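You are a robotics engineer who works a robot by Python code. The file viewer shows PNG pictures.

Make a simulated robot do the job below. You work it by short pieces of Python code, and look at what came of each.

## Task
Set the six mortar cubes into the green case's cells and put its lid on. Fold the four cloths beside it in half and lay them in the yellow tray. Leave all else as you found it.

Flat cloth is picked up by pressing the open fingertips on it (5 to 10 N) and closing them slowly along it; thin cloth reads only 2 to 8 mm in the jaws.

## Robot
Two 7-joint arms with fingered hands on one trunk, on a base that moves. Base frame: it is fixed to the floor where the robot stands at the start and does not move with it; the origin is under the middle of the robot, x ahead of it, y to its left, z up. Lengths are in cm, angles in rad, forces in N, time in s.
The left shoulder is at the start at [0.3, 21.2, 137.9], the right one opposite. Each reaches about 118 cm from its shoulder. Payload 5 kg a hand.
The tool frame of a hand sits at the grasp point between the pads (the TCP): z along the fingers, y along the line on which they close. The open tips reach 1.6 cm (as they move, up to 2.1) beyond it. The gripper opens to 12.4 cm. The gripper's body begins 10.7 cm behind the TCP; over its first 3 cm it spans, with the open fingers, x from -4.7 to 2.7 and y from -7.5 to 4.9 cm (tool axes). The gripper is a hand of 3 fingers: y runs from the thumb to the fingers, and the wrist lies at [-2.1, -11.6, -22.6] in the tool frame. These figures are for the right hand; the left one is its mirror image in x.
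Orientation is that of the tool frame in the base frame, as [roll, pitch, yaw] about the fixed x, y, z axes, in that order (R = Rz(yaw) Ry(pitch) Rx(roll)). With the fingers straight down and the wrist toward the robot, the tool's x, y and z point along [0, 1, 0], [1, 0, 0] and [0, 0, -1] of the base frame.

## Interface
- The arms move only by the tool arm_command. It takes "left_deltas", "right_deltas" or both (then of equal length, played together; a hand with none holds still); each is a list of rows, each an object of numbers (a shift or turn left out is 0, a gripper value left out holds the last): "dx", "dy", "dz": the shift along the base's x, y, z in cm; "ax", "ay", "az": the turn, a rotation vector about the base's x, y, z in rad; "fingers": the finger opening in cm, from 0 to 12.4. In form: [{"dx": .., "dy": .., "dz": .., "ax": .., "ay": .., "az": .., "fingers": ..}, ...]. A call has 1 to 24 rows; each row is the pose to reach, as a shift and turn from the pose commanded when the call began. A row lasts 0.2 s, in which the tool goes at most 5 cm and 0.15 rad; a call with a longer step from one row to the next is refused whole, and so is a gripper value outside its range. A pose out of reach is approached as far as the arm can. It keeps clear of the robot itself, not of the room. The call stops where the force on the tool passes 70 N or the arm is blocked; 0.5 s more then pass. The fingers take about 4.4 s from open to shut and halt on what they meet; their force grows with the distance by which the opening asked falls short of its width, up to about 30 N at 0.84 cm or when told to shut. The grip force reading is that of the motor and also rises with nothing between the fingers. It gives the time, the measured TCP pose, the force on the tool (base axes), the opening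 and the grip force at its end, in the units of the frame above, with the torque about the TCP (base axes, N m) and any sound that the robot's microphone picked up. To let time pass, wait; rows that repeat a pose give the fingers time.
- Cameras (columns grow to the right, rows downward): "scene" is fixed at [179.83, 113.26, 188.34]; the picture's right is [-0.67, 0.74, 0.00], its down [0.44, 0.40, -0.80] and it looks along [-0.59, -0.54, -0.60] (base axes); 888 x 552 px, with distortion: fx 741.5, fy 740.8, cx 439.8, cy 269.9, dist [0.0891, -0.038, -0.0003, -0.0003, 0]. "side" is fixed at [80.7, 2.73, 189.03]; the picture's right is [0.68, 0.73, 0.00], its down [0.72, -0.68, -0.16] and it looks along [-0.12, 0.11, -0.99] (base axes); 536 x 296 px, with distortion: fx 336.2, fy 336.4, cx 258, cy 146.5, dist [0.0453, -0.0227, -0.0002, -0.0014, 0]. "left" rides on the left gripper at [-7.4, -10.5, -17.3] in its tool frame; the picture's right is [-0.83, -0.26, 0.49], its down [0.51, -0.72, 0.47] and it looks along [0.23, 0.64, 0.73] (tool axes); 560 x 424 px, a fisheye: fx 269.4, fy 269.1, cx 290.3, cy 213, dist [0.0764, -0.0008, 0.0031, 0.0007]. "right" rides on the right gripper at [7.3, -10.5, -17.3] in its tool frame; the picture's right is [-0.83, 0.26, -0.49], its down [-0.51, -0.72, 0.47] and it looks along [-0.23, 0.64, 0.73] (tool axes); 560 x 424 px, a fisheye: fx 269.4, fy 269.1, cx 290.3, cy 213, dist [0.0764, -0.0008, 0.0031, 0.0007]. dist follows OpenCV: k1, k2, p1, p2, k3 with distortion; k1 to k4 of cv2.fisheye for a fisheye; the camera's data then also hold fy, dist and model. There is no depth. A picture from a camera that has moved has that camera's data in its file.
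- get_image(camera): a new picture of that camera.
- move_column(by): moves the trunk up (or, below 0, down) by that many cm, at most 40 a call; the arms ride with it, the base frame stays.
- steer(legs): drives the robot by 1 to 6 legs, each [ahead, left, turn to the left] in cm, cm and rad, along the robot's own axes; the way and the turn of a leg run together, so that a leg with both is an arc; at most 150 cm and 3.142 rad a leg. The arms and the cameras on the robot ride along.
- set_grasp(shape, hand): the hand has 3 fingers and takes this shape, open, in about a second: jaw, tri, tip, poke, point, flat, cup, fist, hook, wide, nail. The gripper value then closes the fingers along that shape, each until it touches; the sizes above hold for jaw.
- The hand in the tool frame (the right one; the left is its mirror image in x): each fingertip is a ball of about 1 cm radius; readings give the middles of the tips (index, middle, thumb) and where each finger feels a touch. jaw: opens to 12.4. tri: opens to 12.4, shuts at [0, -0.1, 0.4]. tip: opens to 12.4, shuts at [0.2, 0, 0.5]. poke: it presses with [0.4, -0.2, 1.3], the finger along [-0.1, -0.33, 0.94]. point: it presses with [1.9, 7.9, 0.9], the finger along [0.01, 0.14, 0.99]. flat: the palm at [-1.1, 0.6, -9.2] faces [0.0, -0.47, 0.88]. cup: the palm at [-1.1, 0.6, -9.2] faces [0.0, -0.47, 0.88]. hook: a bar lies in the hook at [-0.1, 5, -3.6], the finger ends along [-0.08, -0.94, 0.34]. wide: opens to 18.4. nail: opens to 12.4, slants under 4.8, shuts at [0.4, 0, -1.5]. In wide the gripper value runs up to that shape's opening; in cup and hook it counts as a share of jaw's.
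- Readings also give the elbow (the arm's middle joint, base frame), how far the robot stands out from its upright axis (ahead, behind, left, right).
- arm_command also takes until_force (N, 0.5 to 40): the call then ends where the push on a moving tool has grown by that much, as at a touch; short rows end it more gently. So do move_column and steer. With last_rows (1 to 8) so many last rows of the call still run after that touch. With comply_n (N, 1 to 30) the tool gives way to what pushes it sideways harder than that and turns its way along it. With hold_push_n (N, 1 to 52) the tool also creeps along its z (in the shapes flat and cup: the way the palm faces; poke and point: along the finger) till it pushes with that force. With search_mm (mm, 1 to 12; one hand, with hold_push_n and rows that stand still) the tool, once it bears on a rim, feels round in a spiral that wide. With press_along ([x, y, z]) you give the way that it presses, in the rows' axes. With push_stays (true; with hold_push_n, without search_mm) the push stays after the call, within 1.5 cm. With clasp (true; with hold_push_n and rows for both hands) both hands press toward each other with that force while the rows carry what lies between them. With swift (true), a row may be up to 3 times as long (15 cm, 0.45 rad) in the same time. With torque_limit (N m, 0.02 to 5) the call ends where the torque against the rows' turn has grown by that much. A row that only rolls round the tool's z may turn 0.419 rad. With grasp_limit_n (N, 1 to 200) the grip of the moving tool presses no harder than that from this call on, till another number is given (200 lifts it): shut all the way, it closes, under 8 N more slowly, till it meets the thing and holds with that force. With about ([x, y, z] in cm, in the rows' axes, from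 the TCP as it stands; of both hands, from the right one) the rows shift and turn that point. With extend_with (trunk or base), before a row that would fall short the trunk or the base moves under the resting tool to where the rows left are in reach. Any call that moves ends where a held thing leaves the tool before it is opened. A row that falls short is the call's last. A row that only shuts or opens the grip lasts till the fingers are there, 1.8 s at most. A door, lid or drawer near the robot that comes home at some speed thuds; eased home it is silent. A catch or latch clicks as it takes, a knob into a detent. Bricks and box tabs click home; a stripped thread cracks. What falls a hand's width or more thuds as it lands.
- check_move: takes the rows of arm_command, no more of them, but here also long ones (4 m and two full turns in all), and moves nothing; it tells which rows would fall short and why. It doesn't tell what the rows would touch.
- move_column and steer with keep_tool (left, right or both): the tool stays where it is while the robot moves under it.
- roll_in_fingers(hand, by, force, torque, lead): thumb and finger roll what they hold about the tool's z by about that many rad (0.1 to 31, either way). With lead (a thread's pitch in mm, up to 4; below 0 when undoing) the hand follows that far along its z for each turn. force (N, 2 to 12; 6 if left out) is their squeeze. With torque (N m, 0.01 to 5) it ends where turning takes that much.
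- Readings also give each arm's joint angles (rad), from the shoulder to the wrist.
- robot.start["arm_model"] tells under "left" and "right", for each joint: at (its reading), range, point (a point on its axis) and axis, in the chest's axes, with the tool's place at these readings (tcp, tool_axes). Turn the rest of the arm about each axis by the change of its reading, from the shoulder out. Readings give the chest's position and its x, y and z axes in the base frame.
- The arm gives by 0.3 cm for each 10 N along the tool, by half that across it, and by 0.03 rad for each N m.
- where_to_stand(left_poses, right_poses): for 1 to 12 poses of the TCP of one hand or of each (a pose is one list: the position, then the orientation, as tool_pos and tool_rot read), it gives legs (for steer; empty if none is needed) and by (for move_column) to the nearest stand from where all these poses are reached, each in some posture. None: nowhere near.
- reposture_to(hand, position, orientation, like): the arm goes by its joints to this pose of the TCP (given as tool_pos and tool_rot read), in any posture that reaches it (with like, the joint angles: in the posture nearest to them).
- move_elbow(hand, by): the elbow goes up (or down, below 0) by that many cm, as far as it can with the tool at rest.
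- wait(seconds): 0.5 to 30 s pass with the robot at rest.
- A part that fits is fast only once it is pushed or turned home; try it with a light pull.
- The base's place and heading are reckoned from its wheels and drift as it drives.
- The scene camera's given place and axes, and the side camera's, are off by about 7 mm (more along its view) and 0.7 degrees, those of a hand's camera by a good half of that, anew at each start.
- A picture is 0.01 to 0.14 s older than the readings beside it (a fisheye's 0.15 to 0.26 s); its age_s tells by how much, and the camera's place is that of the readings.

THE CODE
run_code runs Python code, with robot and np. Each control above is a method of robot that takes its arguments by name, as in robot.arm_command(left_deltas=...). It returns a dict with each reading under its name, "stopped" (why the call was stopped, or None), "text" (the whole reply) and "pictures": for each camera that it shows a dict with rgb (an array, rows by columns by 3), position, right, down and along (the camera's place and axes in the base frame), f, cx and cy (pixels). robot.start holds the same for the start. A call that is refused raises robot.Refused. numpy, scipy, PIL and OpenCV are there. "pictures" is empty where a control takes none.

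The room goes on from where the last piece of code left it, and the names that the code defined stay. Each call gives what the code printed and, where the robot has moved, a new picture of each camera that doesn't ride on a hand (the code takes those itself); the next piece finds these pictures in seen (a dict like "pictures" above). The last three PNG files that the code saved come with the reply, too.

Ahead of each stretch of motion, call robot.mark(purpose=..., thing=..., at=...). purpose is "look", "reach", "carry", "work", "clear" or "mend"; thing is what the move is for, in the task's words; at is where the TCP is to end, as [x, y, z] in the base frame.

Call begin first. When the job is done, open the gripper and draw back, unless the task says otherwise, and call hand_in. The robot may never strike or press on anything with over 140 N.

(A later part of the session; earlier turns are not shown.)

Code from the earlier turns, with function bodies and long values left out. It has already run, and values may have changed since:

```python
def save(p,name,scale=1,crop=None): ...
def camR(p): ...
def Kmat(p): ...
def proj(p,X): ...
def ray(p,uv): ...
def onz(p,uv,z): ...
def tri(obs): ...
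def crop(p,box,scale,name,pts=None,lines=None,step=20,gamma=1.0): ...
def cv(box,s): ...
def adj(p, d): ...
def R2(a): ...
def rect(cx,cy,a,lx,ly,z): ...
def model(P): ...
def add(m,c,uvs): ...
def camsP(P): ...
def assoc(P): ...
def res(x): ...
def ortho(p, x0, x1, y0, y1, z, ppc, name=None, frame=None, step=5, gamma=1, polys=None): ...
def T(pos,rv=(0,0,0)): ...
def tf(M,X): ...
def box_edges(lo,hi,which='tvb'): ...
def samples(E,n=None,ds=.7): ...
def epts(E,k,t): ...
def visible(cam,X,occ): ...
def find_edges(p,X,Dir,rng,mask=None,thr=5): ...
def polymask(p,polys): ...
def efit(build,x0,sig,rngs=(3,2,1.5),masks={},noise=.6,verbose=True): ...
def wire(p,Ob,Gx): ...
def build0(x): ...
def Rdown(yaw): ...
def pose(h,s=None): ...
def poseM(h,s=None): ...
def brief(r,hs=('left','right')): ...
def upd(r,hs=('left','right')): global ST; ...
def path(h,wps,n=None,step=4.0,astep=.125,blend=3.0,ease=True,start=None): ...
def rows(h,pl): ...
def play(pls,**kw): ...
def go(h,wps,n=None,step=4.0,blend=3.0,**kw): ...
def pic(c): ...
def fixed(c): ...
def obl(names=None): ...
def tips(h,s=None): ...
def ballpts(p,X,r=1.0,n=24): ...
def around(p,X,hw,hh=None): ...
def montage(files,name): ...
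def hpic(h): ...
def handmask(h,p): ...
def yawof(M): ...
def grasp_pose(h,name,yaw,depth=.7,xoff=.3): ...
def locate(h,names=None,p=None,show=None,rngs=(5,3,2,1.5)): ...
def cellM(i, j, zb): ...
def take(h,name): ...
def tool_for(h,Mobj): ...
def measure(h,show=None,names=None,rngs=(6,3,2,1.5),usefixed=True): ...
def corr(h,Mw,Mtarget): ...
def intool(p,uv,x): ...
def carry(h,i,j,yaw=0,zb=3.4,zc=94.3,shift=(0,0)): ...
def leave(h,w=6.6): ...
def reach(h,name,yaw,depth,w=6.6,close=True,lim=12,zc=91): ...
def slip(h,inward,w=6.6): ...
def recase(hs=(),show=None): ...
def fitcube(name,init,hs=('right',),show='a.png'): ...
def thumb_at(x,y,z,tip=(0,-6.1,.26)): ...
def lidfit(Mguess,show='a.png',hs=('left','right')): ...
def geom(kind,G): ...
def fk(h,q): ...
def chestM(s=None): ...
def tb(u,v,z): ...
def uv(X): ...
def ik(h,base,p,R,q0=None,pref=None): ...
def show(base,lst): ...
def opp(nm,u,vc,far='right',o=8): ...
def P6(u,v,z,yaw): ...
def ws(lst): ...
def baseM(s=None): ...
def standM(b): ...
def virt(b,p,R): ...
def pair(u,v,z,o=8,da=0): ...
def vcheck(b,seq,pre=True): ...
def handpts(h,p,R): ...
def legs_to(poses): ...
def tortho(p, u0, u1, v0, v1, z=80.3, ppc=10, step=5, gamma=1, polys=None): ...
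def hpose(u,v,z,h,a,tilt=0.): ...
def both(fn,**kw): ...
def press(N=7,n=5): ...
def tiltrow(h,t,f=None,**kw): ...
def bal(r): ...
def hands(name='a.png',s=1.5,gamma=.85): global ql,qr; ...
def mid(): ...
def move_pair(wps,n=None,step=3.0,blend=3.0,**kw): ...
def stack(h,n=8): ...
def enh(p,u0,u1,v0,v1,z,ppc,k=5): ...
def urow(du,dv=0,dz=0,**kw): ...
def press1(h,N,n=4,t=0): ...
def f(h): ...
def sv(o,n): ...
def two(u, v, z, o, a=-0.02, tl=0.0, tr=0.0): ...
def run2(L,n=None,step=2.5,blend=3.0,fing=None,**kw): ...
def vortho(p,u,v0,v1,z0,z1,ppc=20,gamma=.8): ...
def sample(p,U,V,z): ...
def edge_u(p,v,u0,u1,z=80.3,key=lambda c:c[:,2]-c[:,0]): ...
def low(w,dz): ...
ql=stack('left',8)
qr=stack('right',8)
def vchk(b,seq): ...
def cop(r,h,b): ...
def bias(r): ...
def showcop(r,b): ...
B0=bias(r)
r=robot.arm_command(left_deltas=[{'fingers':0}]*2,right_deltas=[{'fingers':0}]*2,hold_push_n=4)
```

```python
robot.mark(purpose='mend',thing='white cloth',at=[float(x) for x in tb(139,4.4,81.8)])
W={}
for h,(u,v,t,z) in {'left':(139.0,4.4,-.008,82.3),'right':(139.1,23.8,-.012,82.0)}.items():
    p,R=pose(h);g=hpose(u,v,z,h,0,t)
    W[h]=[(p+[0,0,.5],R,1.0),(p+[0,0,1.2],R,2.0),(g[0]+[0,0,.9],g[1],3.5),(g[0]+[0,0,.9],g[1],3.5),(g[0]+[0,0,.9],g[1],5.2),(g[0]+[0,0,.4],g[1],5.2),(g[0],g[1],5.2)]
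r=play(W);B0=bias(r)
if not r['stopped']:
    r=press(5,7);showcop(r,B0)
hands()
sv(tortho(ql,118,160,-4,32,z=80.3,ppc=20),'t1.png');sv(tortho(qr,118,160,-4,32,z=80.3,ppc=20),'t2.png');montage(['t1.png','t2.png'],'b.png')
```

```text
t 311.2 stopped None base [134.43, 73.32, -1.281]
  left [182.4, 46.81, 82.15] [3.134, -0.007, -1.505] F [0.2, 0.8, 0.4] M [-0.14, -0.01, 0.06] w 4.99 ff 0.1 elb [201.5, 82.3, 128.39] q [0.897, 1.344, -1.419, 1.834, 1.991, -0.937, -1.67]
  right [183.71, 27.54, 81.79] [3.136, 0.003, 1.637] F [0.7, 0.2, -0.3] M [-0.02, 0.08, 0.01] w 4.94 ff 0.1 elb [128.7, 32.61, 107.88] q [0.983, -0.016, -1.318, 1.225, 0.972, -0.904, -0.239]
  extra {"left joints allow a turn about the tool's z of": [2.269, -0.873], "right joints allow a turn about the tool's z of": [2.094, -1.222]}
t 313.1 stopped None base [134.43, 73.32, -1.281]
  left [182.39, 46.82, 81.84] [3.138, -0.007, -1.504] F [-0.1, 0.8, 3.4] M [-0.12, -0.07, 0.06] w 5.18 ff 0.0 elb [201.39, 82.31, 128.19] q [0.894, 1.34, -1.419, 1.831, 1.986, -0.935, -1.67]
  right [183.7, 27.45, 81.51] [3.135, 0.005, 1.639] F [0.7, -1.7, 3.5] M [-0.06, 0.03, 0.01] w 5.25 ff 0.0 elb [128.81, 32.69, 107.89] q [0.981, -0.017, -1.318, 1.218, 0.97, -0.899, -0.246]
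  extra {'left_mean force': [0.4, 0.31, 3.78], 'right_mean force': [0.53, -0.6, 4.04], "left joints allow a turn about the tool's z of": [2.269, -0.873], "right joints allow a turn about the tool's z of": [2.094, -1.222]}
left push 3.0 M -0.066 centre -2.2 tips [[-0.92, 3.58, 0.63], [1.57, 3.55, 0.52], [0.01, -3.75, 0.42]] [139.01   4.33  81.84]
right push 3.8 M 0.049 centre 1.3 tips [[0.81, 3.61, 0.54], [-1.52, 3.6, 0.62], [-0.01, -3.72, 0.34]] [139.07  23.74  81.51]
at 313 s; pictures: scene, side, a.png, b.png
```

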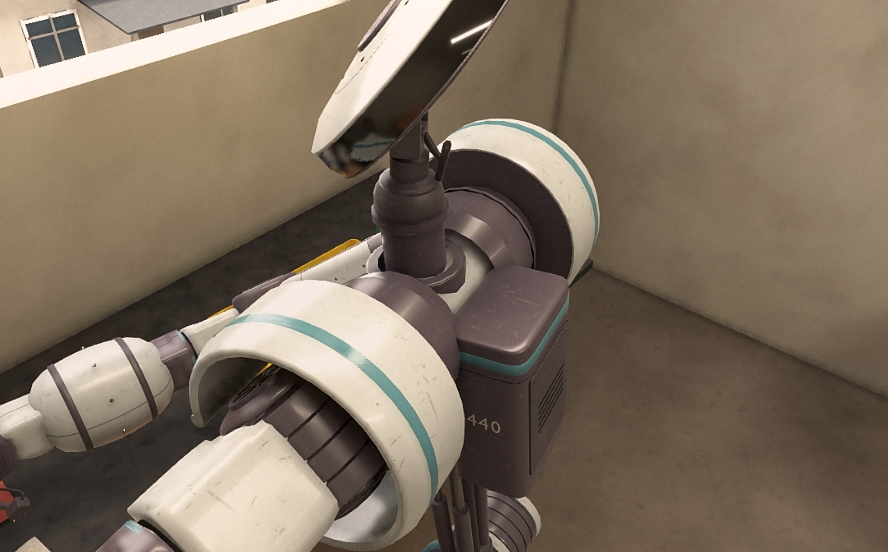

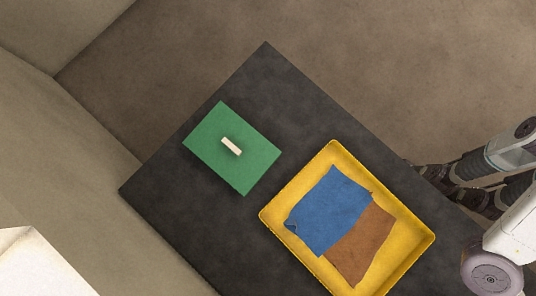

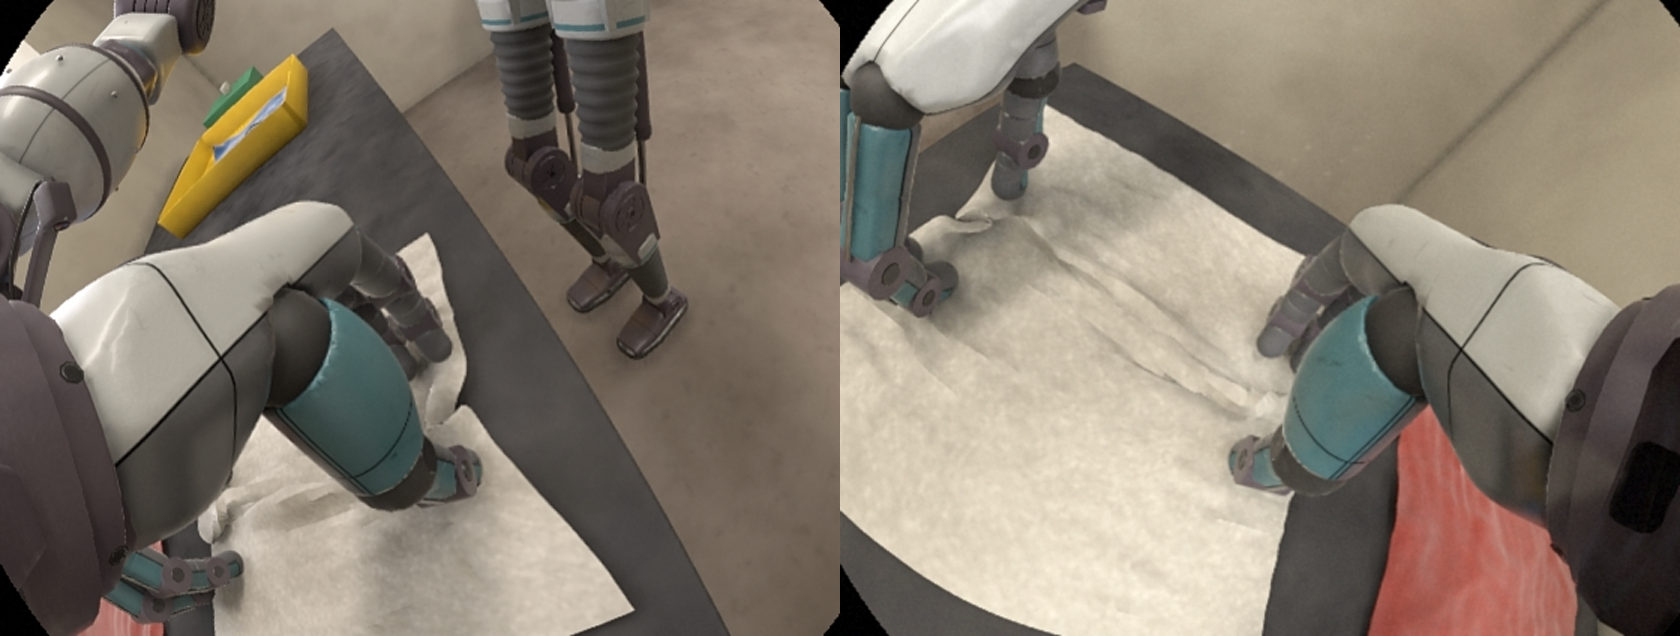

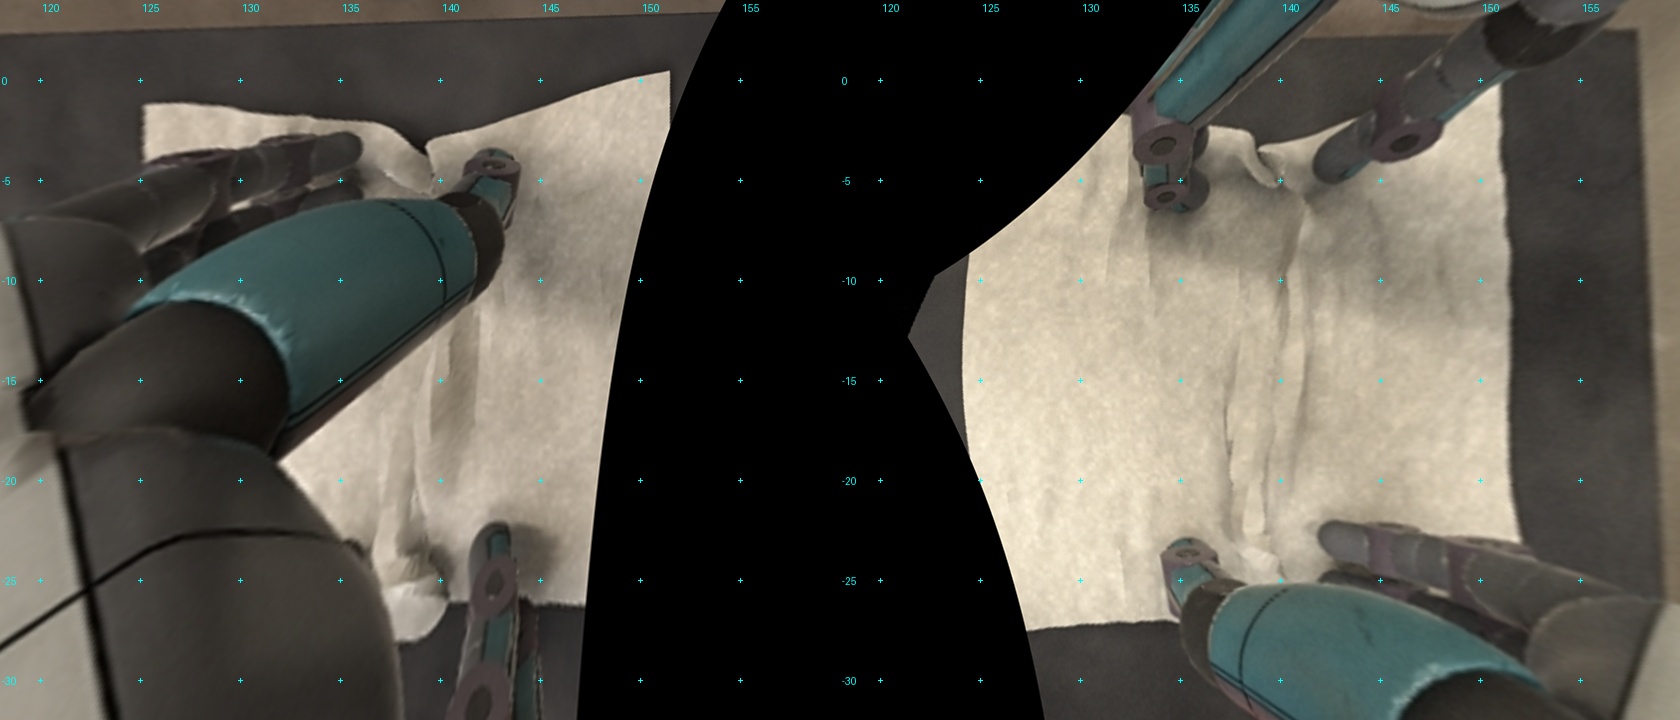

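```python
robot.mark(purpose='work',thing='white cloth',at=[float(x) for x in pose('left')[0]])
r=robot.arm_command(left_deltas=[tiltrow('left',.002)]*3+[tiltrow('left',.002,0)]*2,right_deltas=[tiltrow('right',-.002)]*3+[tiltrow('right',-.002,0)]*2,hold_push_n=5.5);upd(r);showcop(r,B0)
hands()
sv(tortho(ql,118,160,-4,32,z=80.3,ppc=20),'t1.png');sv(tortho(qr,118,160,-4,32,z=80.3,ppc=20),'t2.png');montage(['t1.png','t2.png'],'b.png')
```

```text
t 317.4 stopped None base [134.43, 73.32, -1.281]
  left [182.38, 46.94, 81.84] [3.137, -0.009, -1.504] F [0.6, -0.1, 3.3] M [-0.07, 0.0, 0.0] w 0.22 ff 19.9 elb [201.39, 82.31, 128.19] q [0.89, 1.342, -1.417, 1.829, 1.991, -0.934, -1.676]
  right [183.78, 27.6, 81.46] [3.126, 0.0, 1.639] F [1.5, 1.6, 6.4] M [0.03, 0.1, 0.03] w 0.48 ff 19.9 elb [128.73, 32.91, 107.7] q [0.976, -0.017, -1.312, 1.216, 0.977, -0.892, -0.253]
  extra {'left_mean force': [1.27, 0.56, 5.29], 'right_mean force': [0.47, -0.17, 5.39], "left joints allow a turn about the tool's z of": [2.269, -0.873], "right joints allow a turn about the tool's z of": [2.094, -1.222]}
left push 2.9 M 0.011 centre 0.4 tips [[-0.87, 1.78, 0.35], [1.63, 0.29, 0.59], [-0.45, -0.3, 0.19]] [139.01   4.21  81.84]
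right push 6.7 M -0.032 centre -0.5 tips [[0.52, 0.17, 0.35], [-1.46, 1.08, 0.26], [-0.35, -1.53, 0.12]] [139.16  23.6   81.46]
at 317 s; pictures: scene, side, a.png, b.png
```

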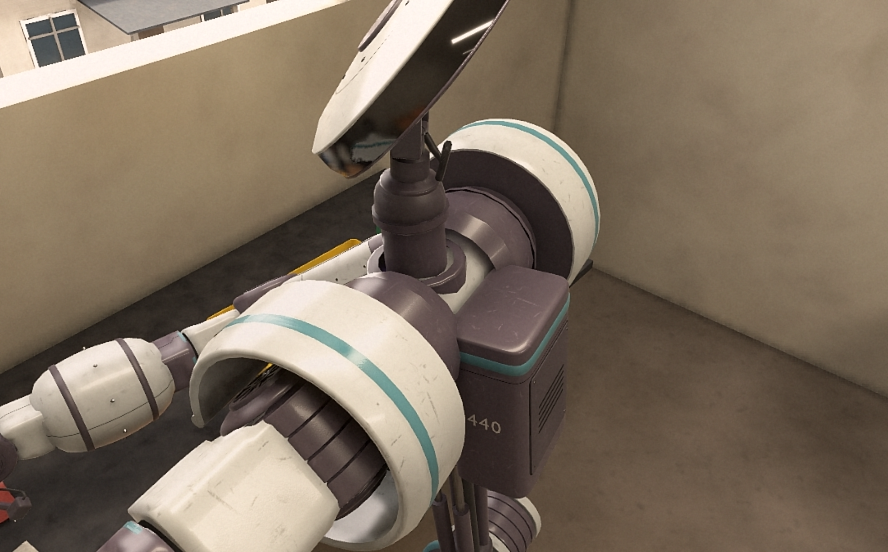

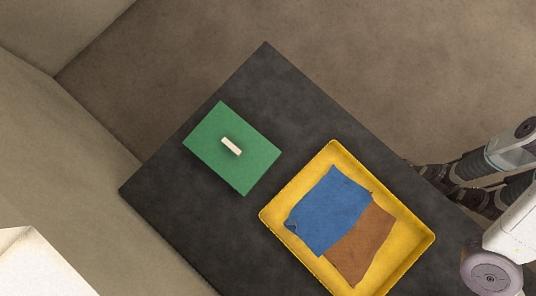

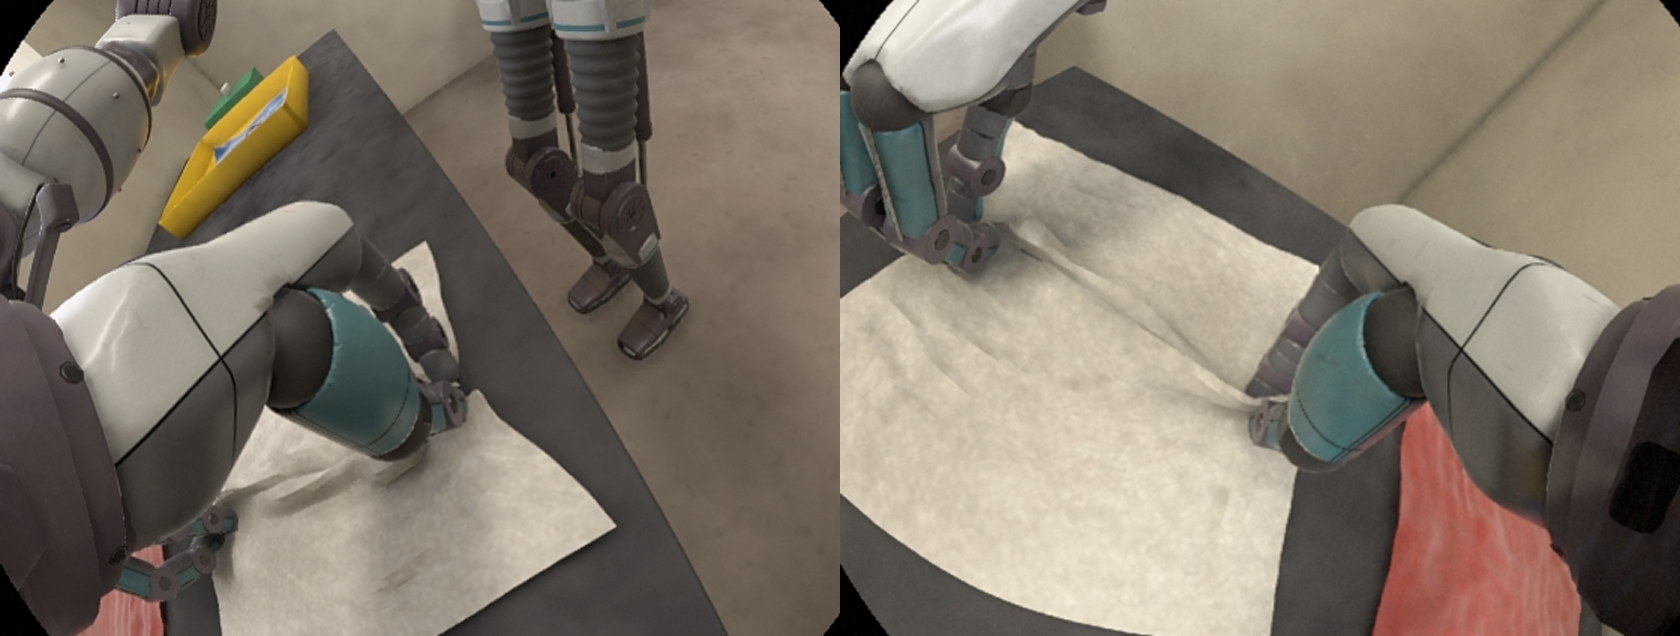

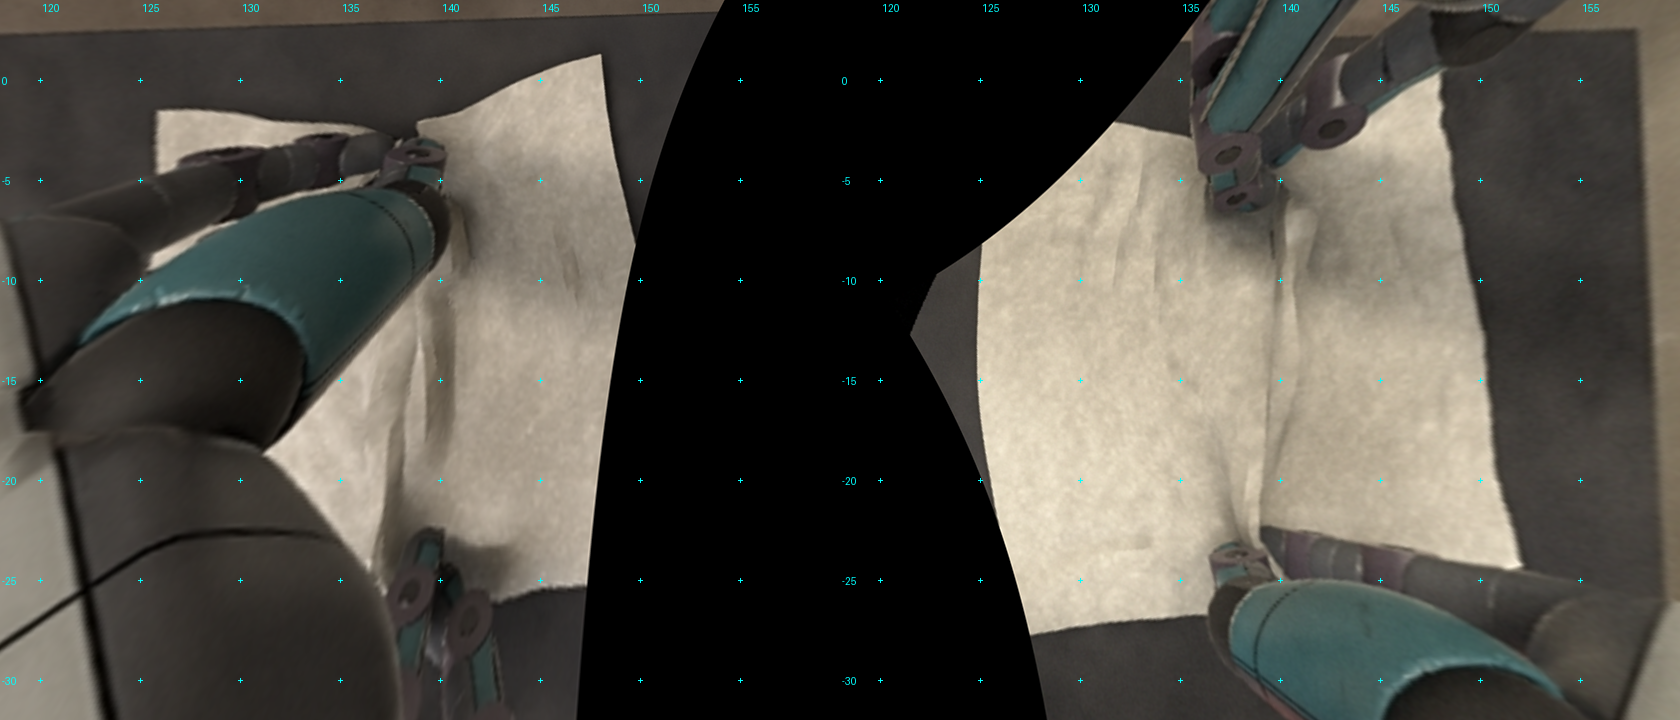

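```python
m=mid()
robot.mark(purpose='carry',thing='white cloth',at=[float(x) for x in pose('left')[0]+[0,0,4]])
r=run2([two(139.05,13.9,85.5,9.6,.005,-.005,-.012)],step=1.0)
print(r['left_fingertips'],r['right_fingertips'])
hands()
sv(tortho(ql,118,160,-4,32,z=80.3,ppc=20),'t1.png');sv(tortho(qr,118,160,-4,32,z=80.3,ppc=20),'t2.png');montage(['t1.png','t2.png'],'b.png')
```

```text
t 319.0 stopped None base [134.43, 73.32, -1.281]
  left [182.41, 46.78, 85.67] [3.138, 0.002, -1.505] F [0.0, 0.0, 0.2] M [-0.07, -0.02, 0.02] w 0.22 ff 20.0 elb [201.7, 83.29, 129.79] q [0.92, 1.379, -1.384, 1.883, 1.99, -0.984, -1.618]
  right [183.63, 27.58, 85.22] [3.128, 0.002, 1.637] F [0.8, 0.6, -0.8] M [-0.01, 0.05, 0.01] w 0.26 ff 20.1 elb [128.19, 31.78, 108.7] q [1.002, 0.0, -1.295, 1.288, 0.97, -0.951, -0.204]
  extra {"left joints allow a turn about the tool's z of": [2.269, -0.873], "right joints allow a turn about the tool's z of": [2.269, -1.222]}
[[-0.87, 1.78, 0.35], [1.62, 0.2, 0.53], [-0.55, -0.26, 0.17]] [[0.52, 0.17, 0.35], [-1.58, 0.95, 0.2], [-0.38, -1.3, 0.36]]
at 319 s; pictures: scene, side, a.png, b.png
```

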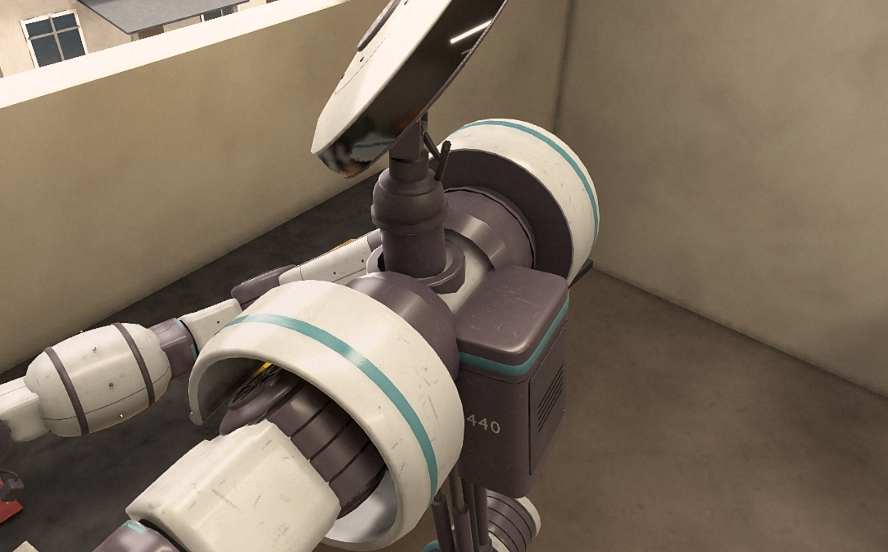

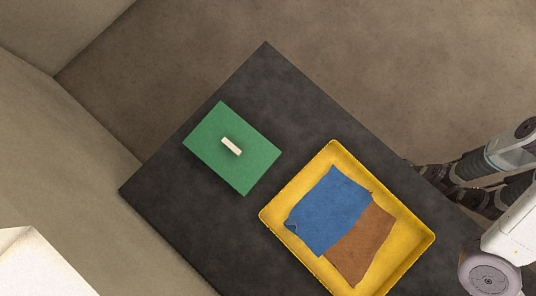

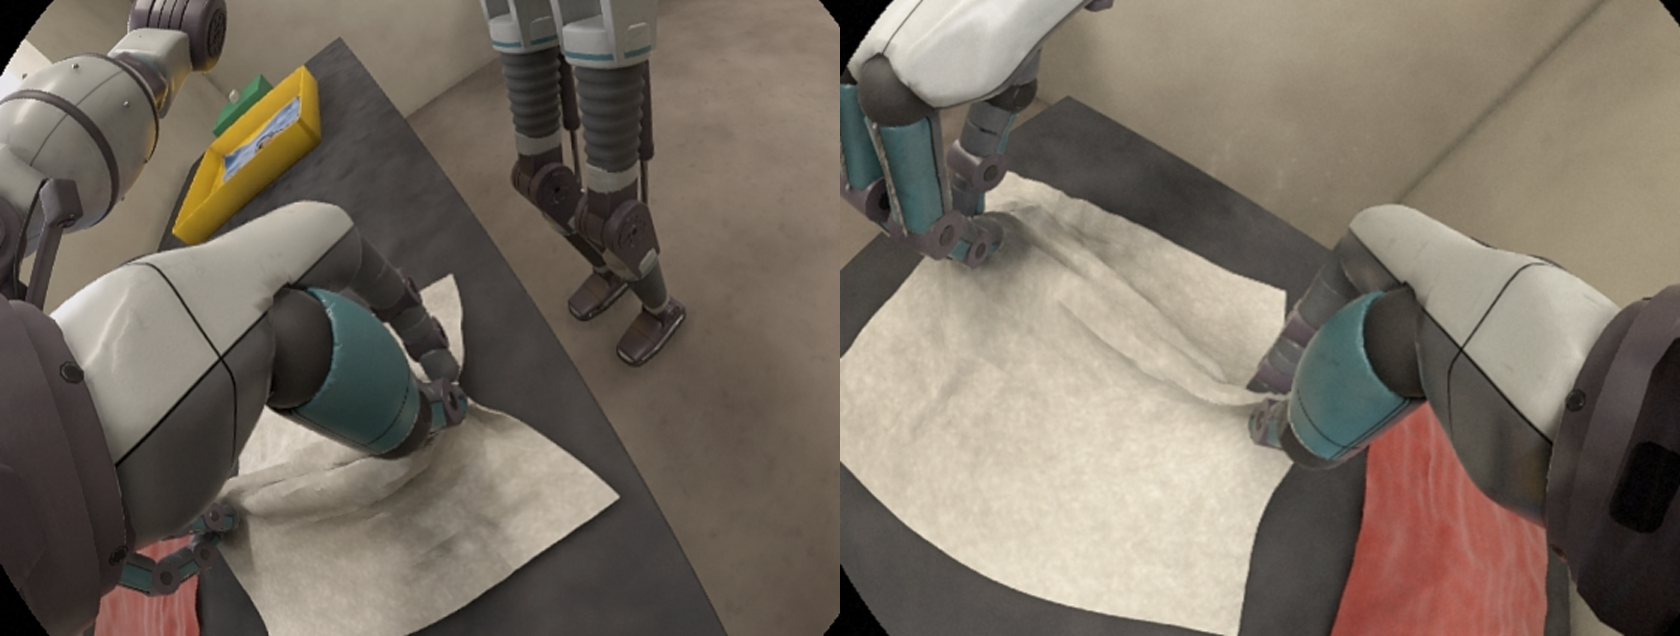

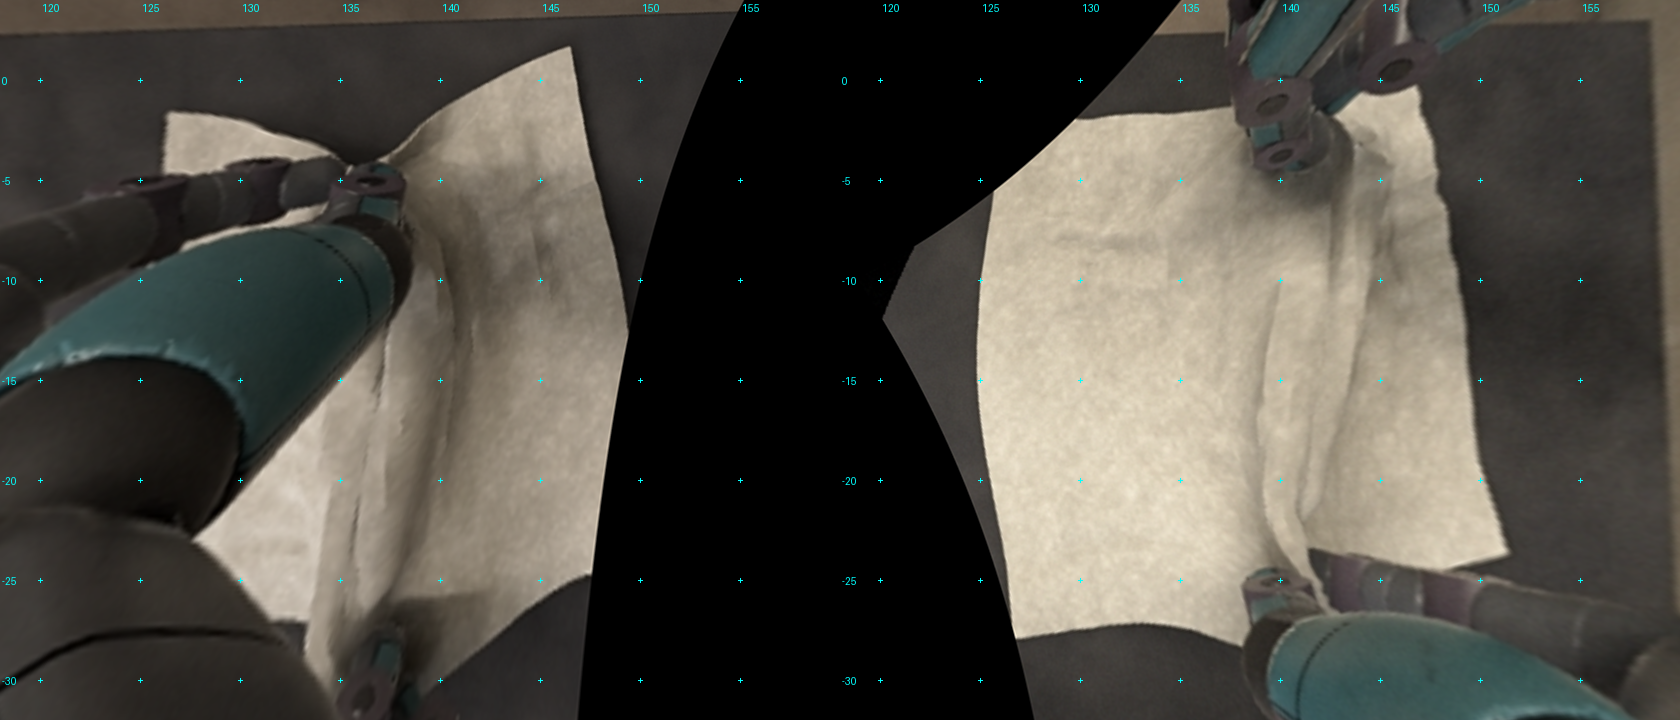

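```python
r=run2([two(138.8,14.2,91.5,9.6,.005,-.005,-.012)],step=1.6)
hands()
sv(tortho(ql,118,160,-4,32,z=80.3,ppc=20),'t1.png');sv(tortho(qr,118,160,-4,32,z=80.3,ppc=20),'t2.png');montage(['t1.png','t2.png'],'b.png')
print(uv(tips('left')),uv(tips('right')))
```

```text
t 320.8 stopped None base [134.43, 73.32, -1.281]
  left [182.15, 46.57, 91.82] [3.138, 0.004, -1.505] F [0.2, -0.3, 0.2] M [-0.02, 0.01, 0.0] w 0.22 ff 20.4 elb [201.78, 85.0, 132.11] q [0.962, 1.435, -1.325, 1.963, 2.004, -1.056, -1.546]
  right [183.49, 27.48, 91.4] [3.14, 0.0, 1.637] F [1.1, 0.6, -0.5] M [-0.03, 0.12, 0.01] w 0.26 ff 20.5 elb [128.2, 30.11, 110.91] q [1.056, 0.01, -1.262, 1.372, 0.983, -1.049, -0.145]
  extra {"left joints allow a turn about the tool's z of": [2.269, -0.873], "right joints allow a turn about the tool's z of": [2.094, -1.396]}
[[136.97   3.69  91.48]
 [138.55   6.18  91.28]
 [139.01   4.01  91.65]] [[139.04  23.18  91.05]
 [139.82  25.28  91.2 ]
 [137.57  24.08  91.04]]
at 321 s; pictures: scene, side, a.png, b.png
```

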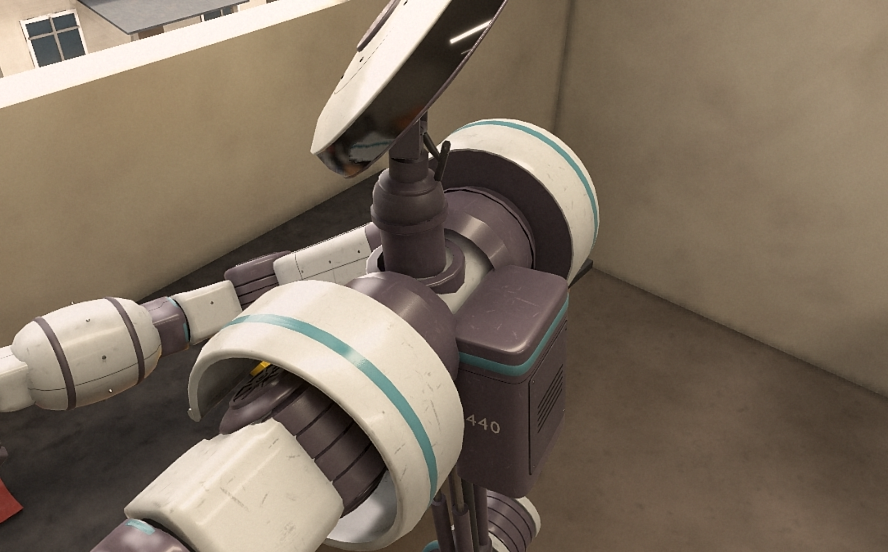

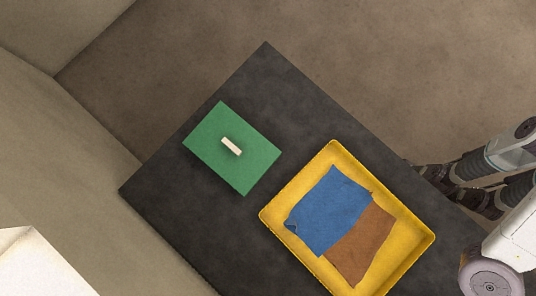

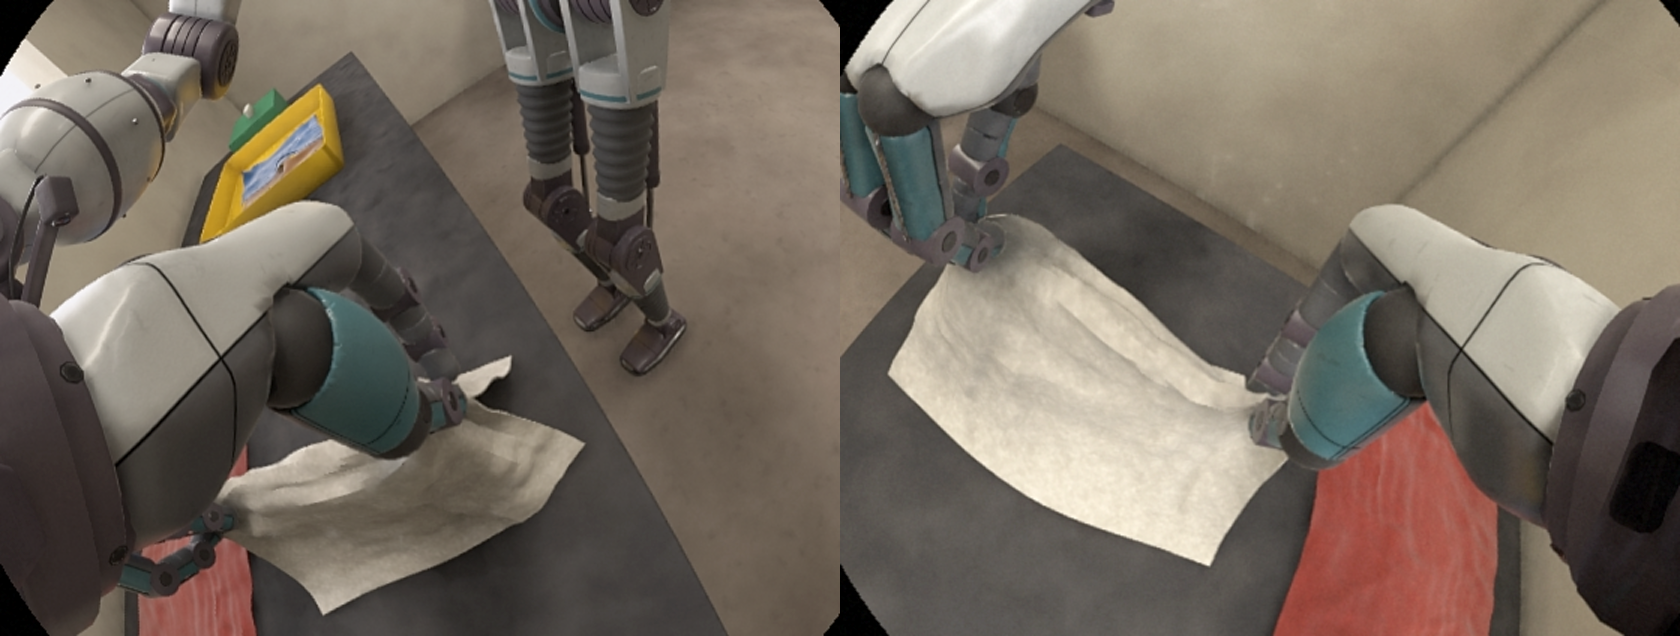

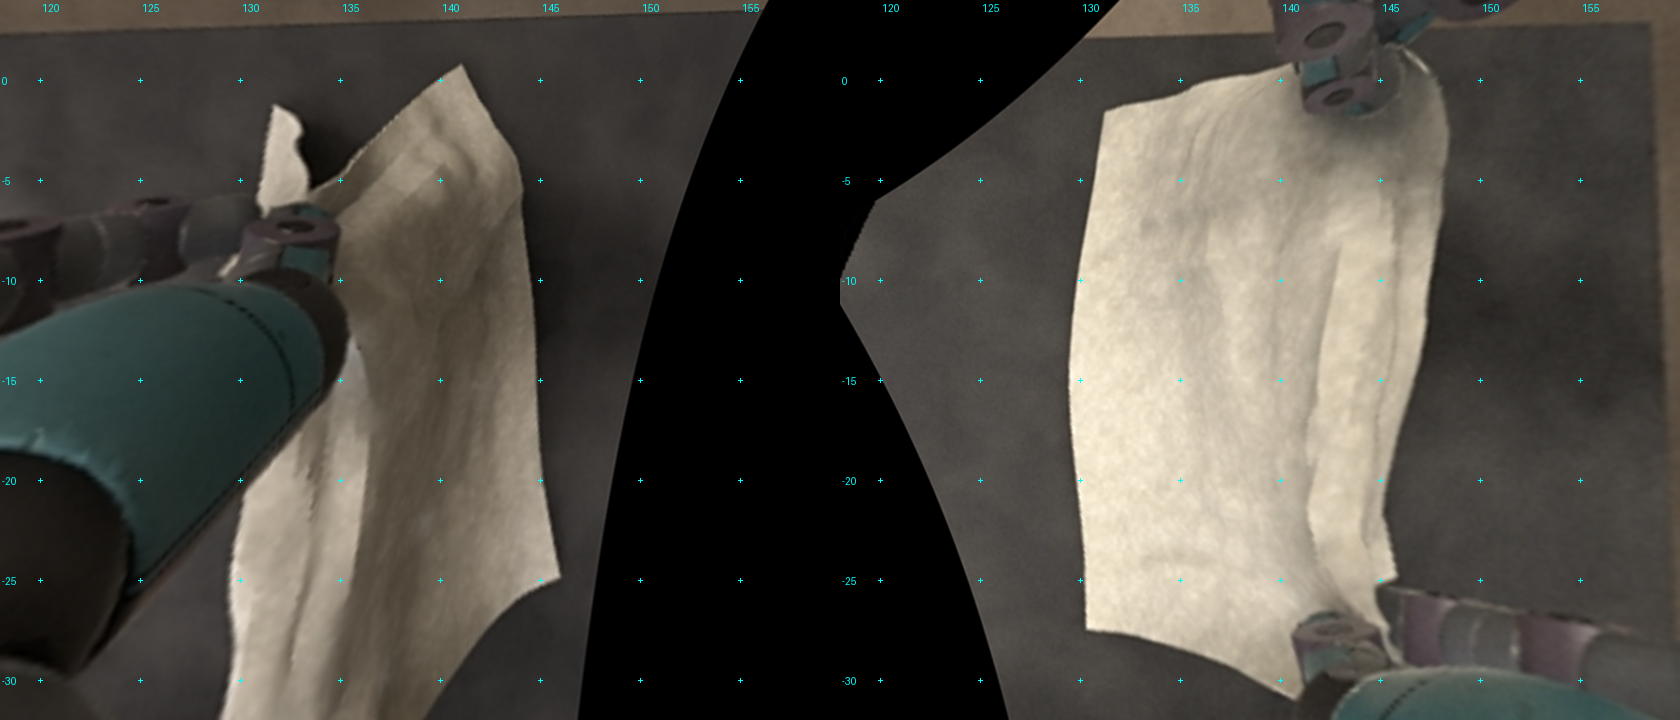

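```python
C=[two(138,14.6,99,9.6,0),two(130,17,104.8,9.7,0),two(72,28.6,104.8,9.8,-.02),two(65.5,28.6,100.6,9.8,-.02)]
LAY=[two(60.5,28.6,96.2,9.8,-.02),two(56.2,28.6,91.4,9.8,-.02),two(51.6,28.6,86.6,9.8,-.02),two(47.8,28.6,83.5,9.8,-.02)]
c=robot.check_move(**{h+'_deltas':rows(h,[(g[h][0],g[h][1],None) for g in C+LAY]) for h in('left','right')});print(c['text'][:400])
if c['text'].startswith('every row'):
    robot.mark(purpose='carry',thing='white cloth',at=[float(x) for x in LAY[-1]['left'][0]])
    r=run2(C,step=3.0,blend=4)
    hands()
    sv(tortho(ql,38,84,8,50,z=81,ppc=18,gamma=.8),'t1.png');sv(tortho(qr,38,84,8,50,z=81,ppc=18,gamma=.8),'t2.png');montage(['t1.png','t2.png'],'b.png')
```

```text
every row is in reach
left fingertips at the last pose, as now bent (base frame): [[90.6, 27.3, 83.6], [92.4, 24.9, 83.4], [92.7, 27.0, 83.7]]
right fingertips at the last pose, as now bent (base frame): [[93.5, 7.4, 83.1], [94.4, 5.3, 83.3], [92.0, 6.4, 83.2]]
t 325.0 stopped None base [134.43, 73.31, -1.281]
  left [149.14, 36.75, 105.17] [3.136, -0.002, -1.511] F [0.4, -0.6, 0.2] M [-0.11, 0.04, 0.03] w 0.21 ff 20.3 elb [196.91, 61.0, 124.7] q [1.232, 0.901, -1.323, 2.269, 1.609, -1.089, -0.548]
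  right [150.26, 17.24, 104.78] [3.136, 0.0, 1.632] F [0.5, 1.4, -0.5] M [-0.02, 0.02, -0.02] w 0.26 ff 19.9 elb [97.72, 27.29, 116.69] q [1.065, 0.663, -1.016, 1.909, 1.342, -1.22, -0.297]
  extra {"left joints allow a turn about the tool's z of": [3.142, -0.873], "right joints allow a turn about the tool's z of": [2.793, -2.967]}
t 329.4 stopped None base [134.43, 73.32, -1.281]
  left [110.24, 27.67, 100.91] [-3.138, -0.003, -1.522] F [0.4, -0.9, 0.5] M [-0.11, 0.03, 0.03] w 0.21 ff 19.8 elb [164.59, 36.39, 118.69] q [1.264, 0.019, -1.496, 1.768, 1.241, -1.073, -0.122]
  right [111.14, 8.09, 100.63] [3.14, 0.0, 1.611] F [0.6, 1.3, -0.8] M [0.04, 0.01, 0.02] w 0.26 ff 19.7 elb [74.79, 42.09, 126.12] q [0.78, 1.257, -0.782, 1.738, 1.871, -1.168, -1.066]
  extra {"left joints allow a turn about the tool's z of": [1.92, -1.745], "right joints allow a turn about the tool's z of": [3.491, -2.269]}
at 330 s; pictures: scene, side, a.png, b.png
```

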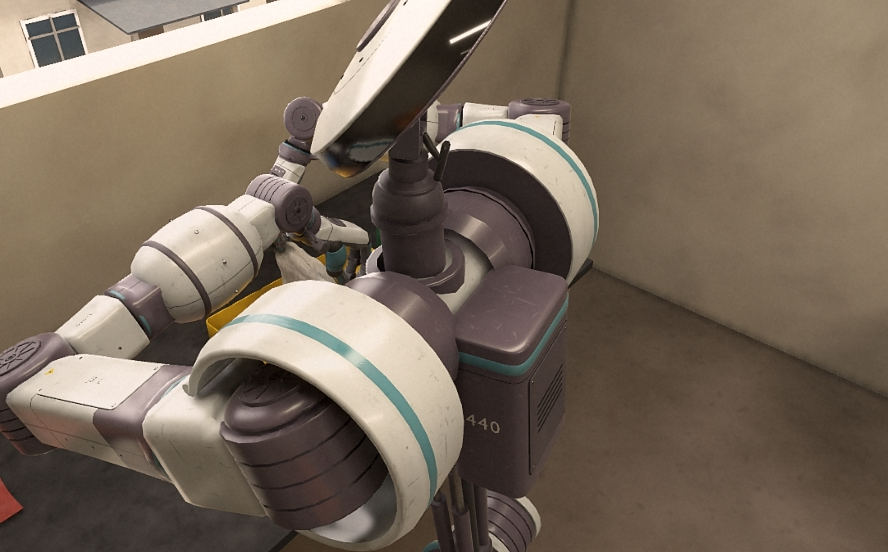

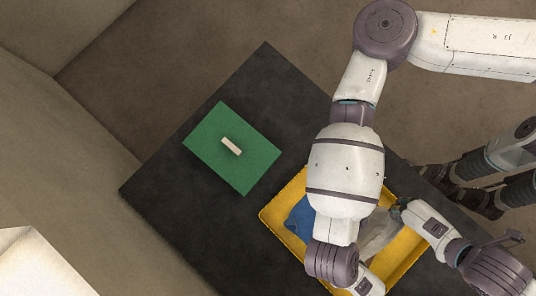

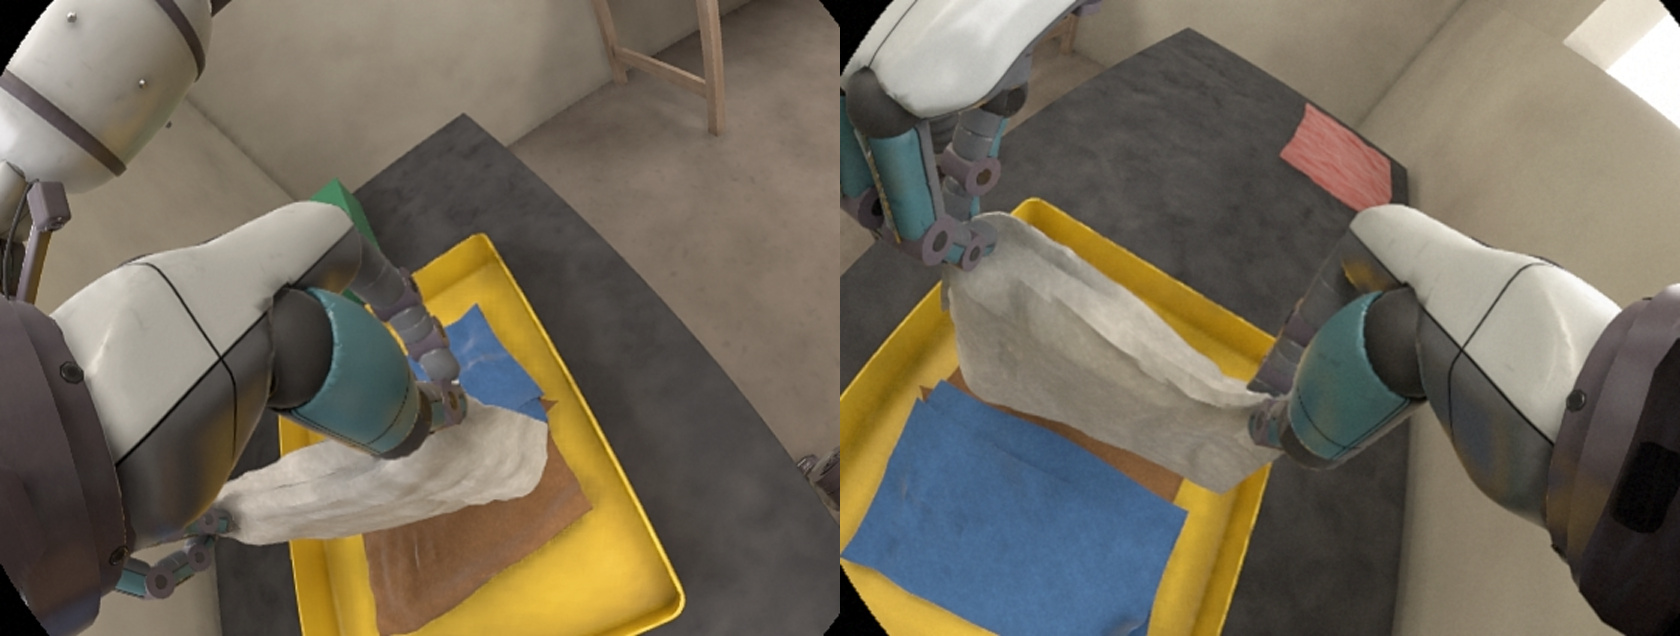

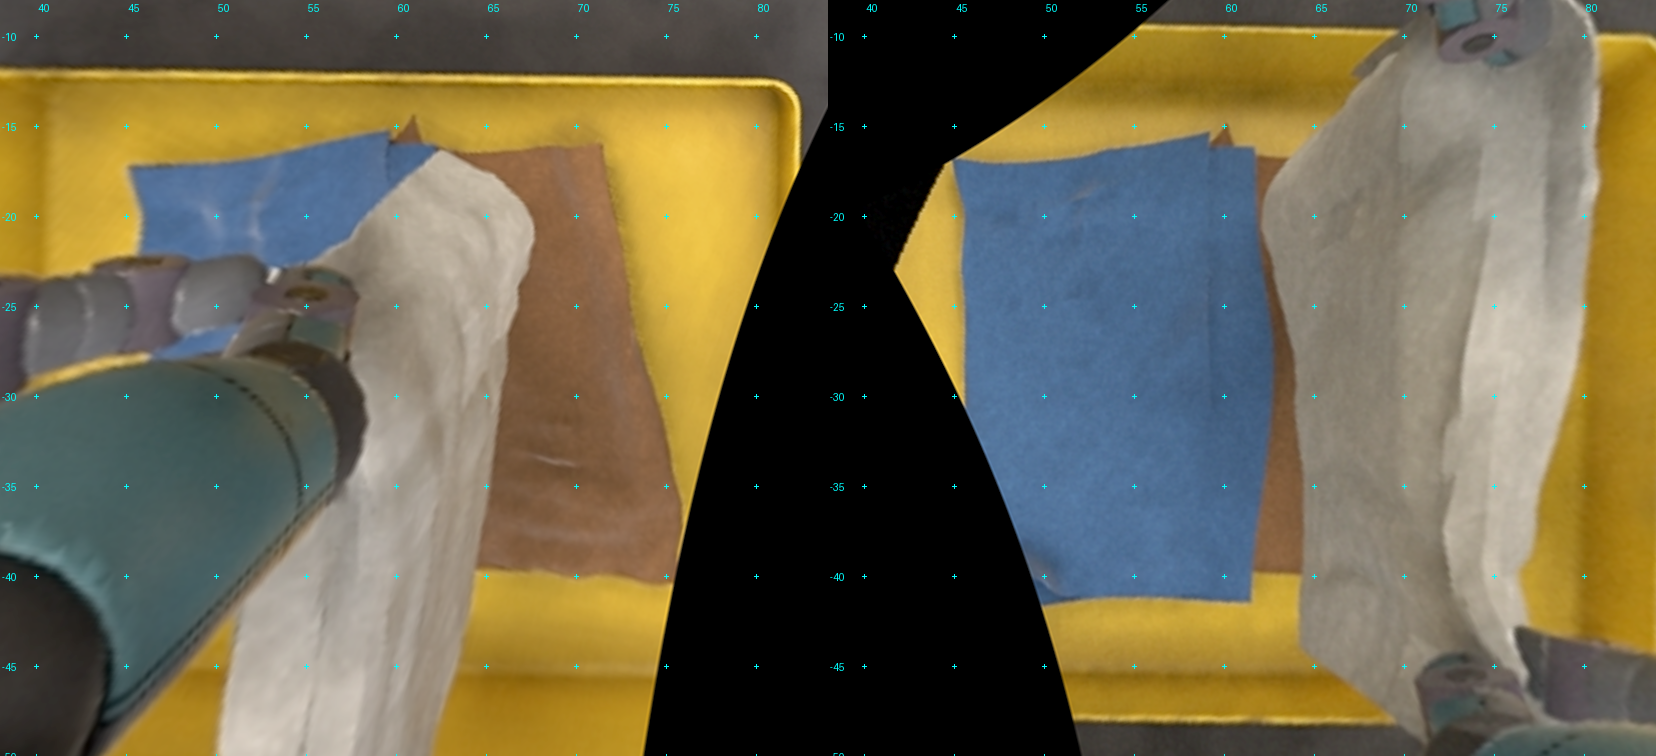

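```python
LAY=[two(60.6,28.6,96.4,9.8,-.02),two(56.0,28.6,91.6,9.8,-.02),two(51.4,28.6,86.8,9.8,-.02),two(47.6,28.6,83.5,9.8,-.02)]
r=run2(LAY,step=1.6,blend=2)
hands()
sv(tortho(ql,38,78,10,48,z=81.3,ppc=20,gamma=1),'t1.png');sv(tortho(qr,38,78,10,48,z=81.3,ppc=20,gamma=1),'t2.png');montage(['t1.png','t2.png'],'b.png')
print(uv(pose('left')[0]),uv(pose('right')[0]))
```

```text
t 334.7 stopped None base [134.44, 73.32, -1.281]
  left [92.23, 26.43, 83.84] [3.141, 0.005, -1.53] F [-0.1, -1.6, 0.4] M [-0.08, -0.06, 0.01] w 0.21 ff 19.5 elb [144.92, 40.89, 110.7] q [1.007, -0.361, -1.595, 1.162, 1.119, -0.908, -0.351]
  right [93.14, 6.86, 83.42] [-3.14, -0.003, 1.613] F [1.1, 2.1, -0.7] M [-0.01, 0.1, -0.01] w 0.26 ff 19.7 elb [74.4, 44.5, 122.9] q [0.565, 1.237, -0.794, 1.304, 2.049, -1.147, -1.63]
  extra {"left joints allow a turn about the tool's z of": [0.175, -1.222], "right joints allow a turn about the tool's z of": [0.873, -1.745]}
[[47.73 18.89 83.84]] [[47.38 38.48 83.42]]
at 335 s; pictures: scene, side, a.png, b.png
```

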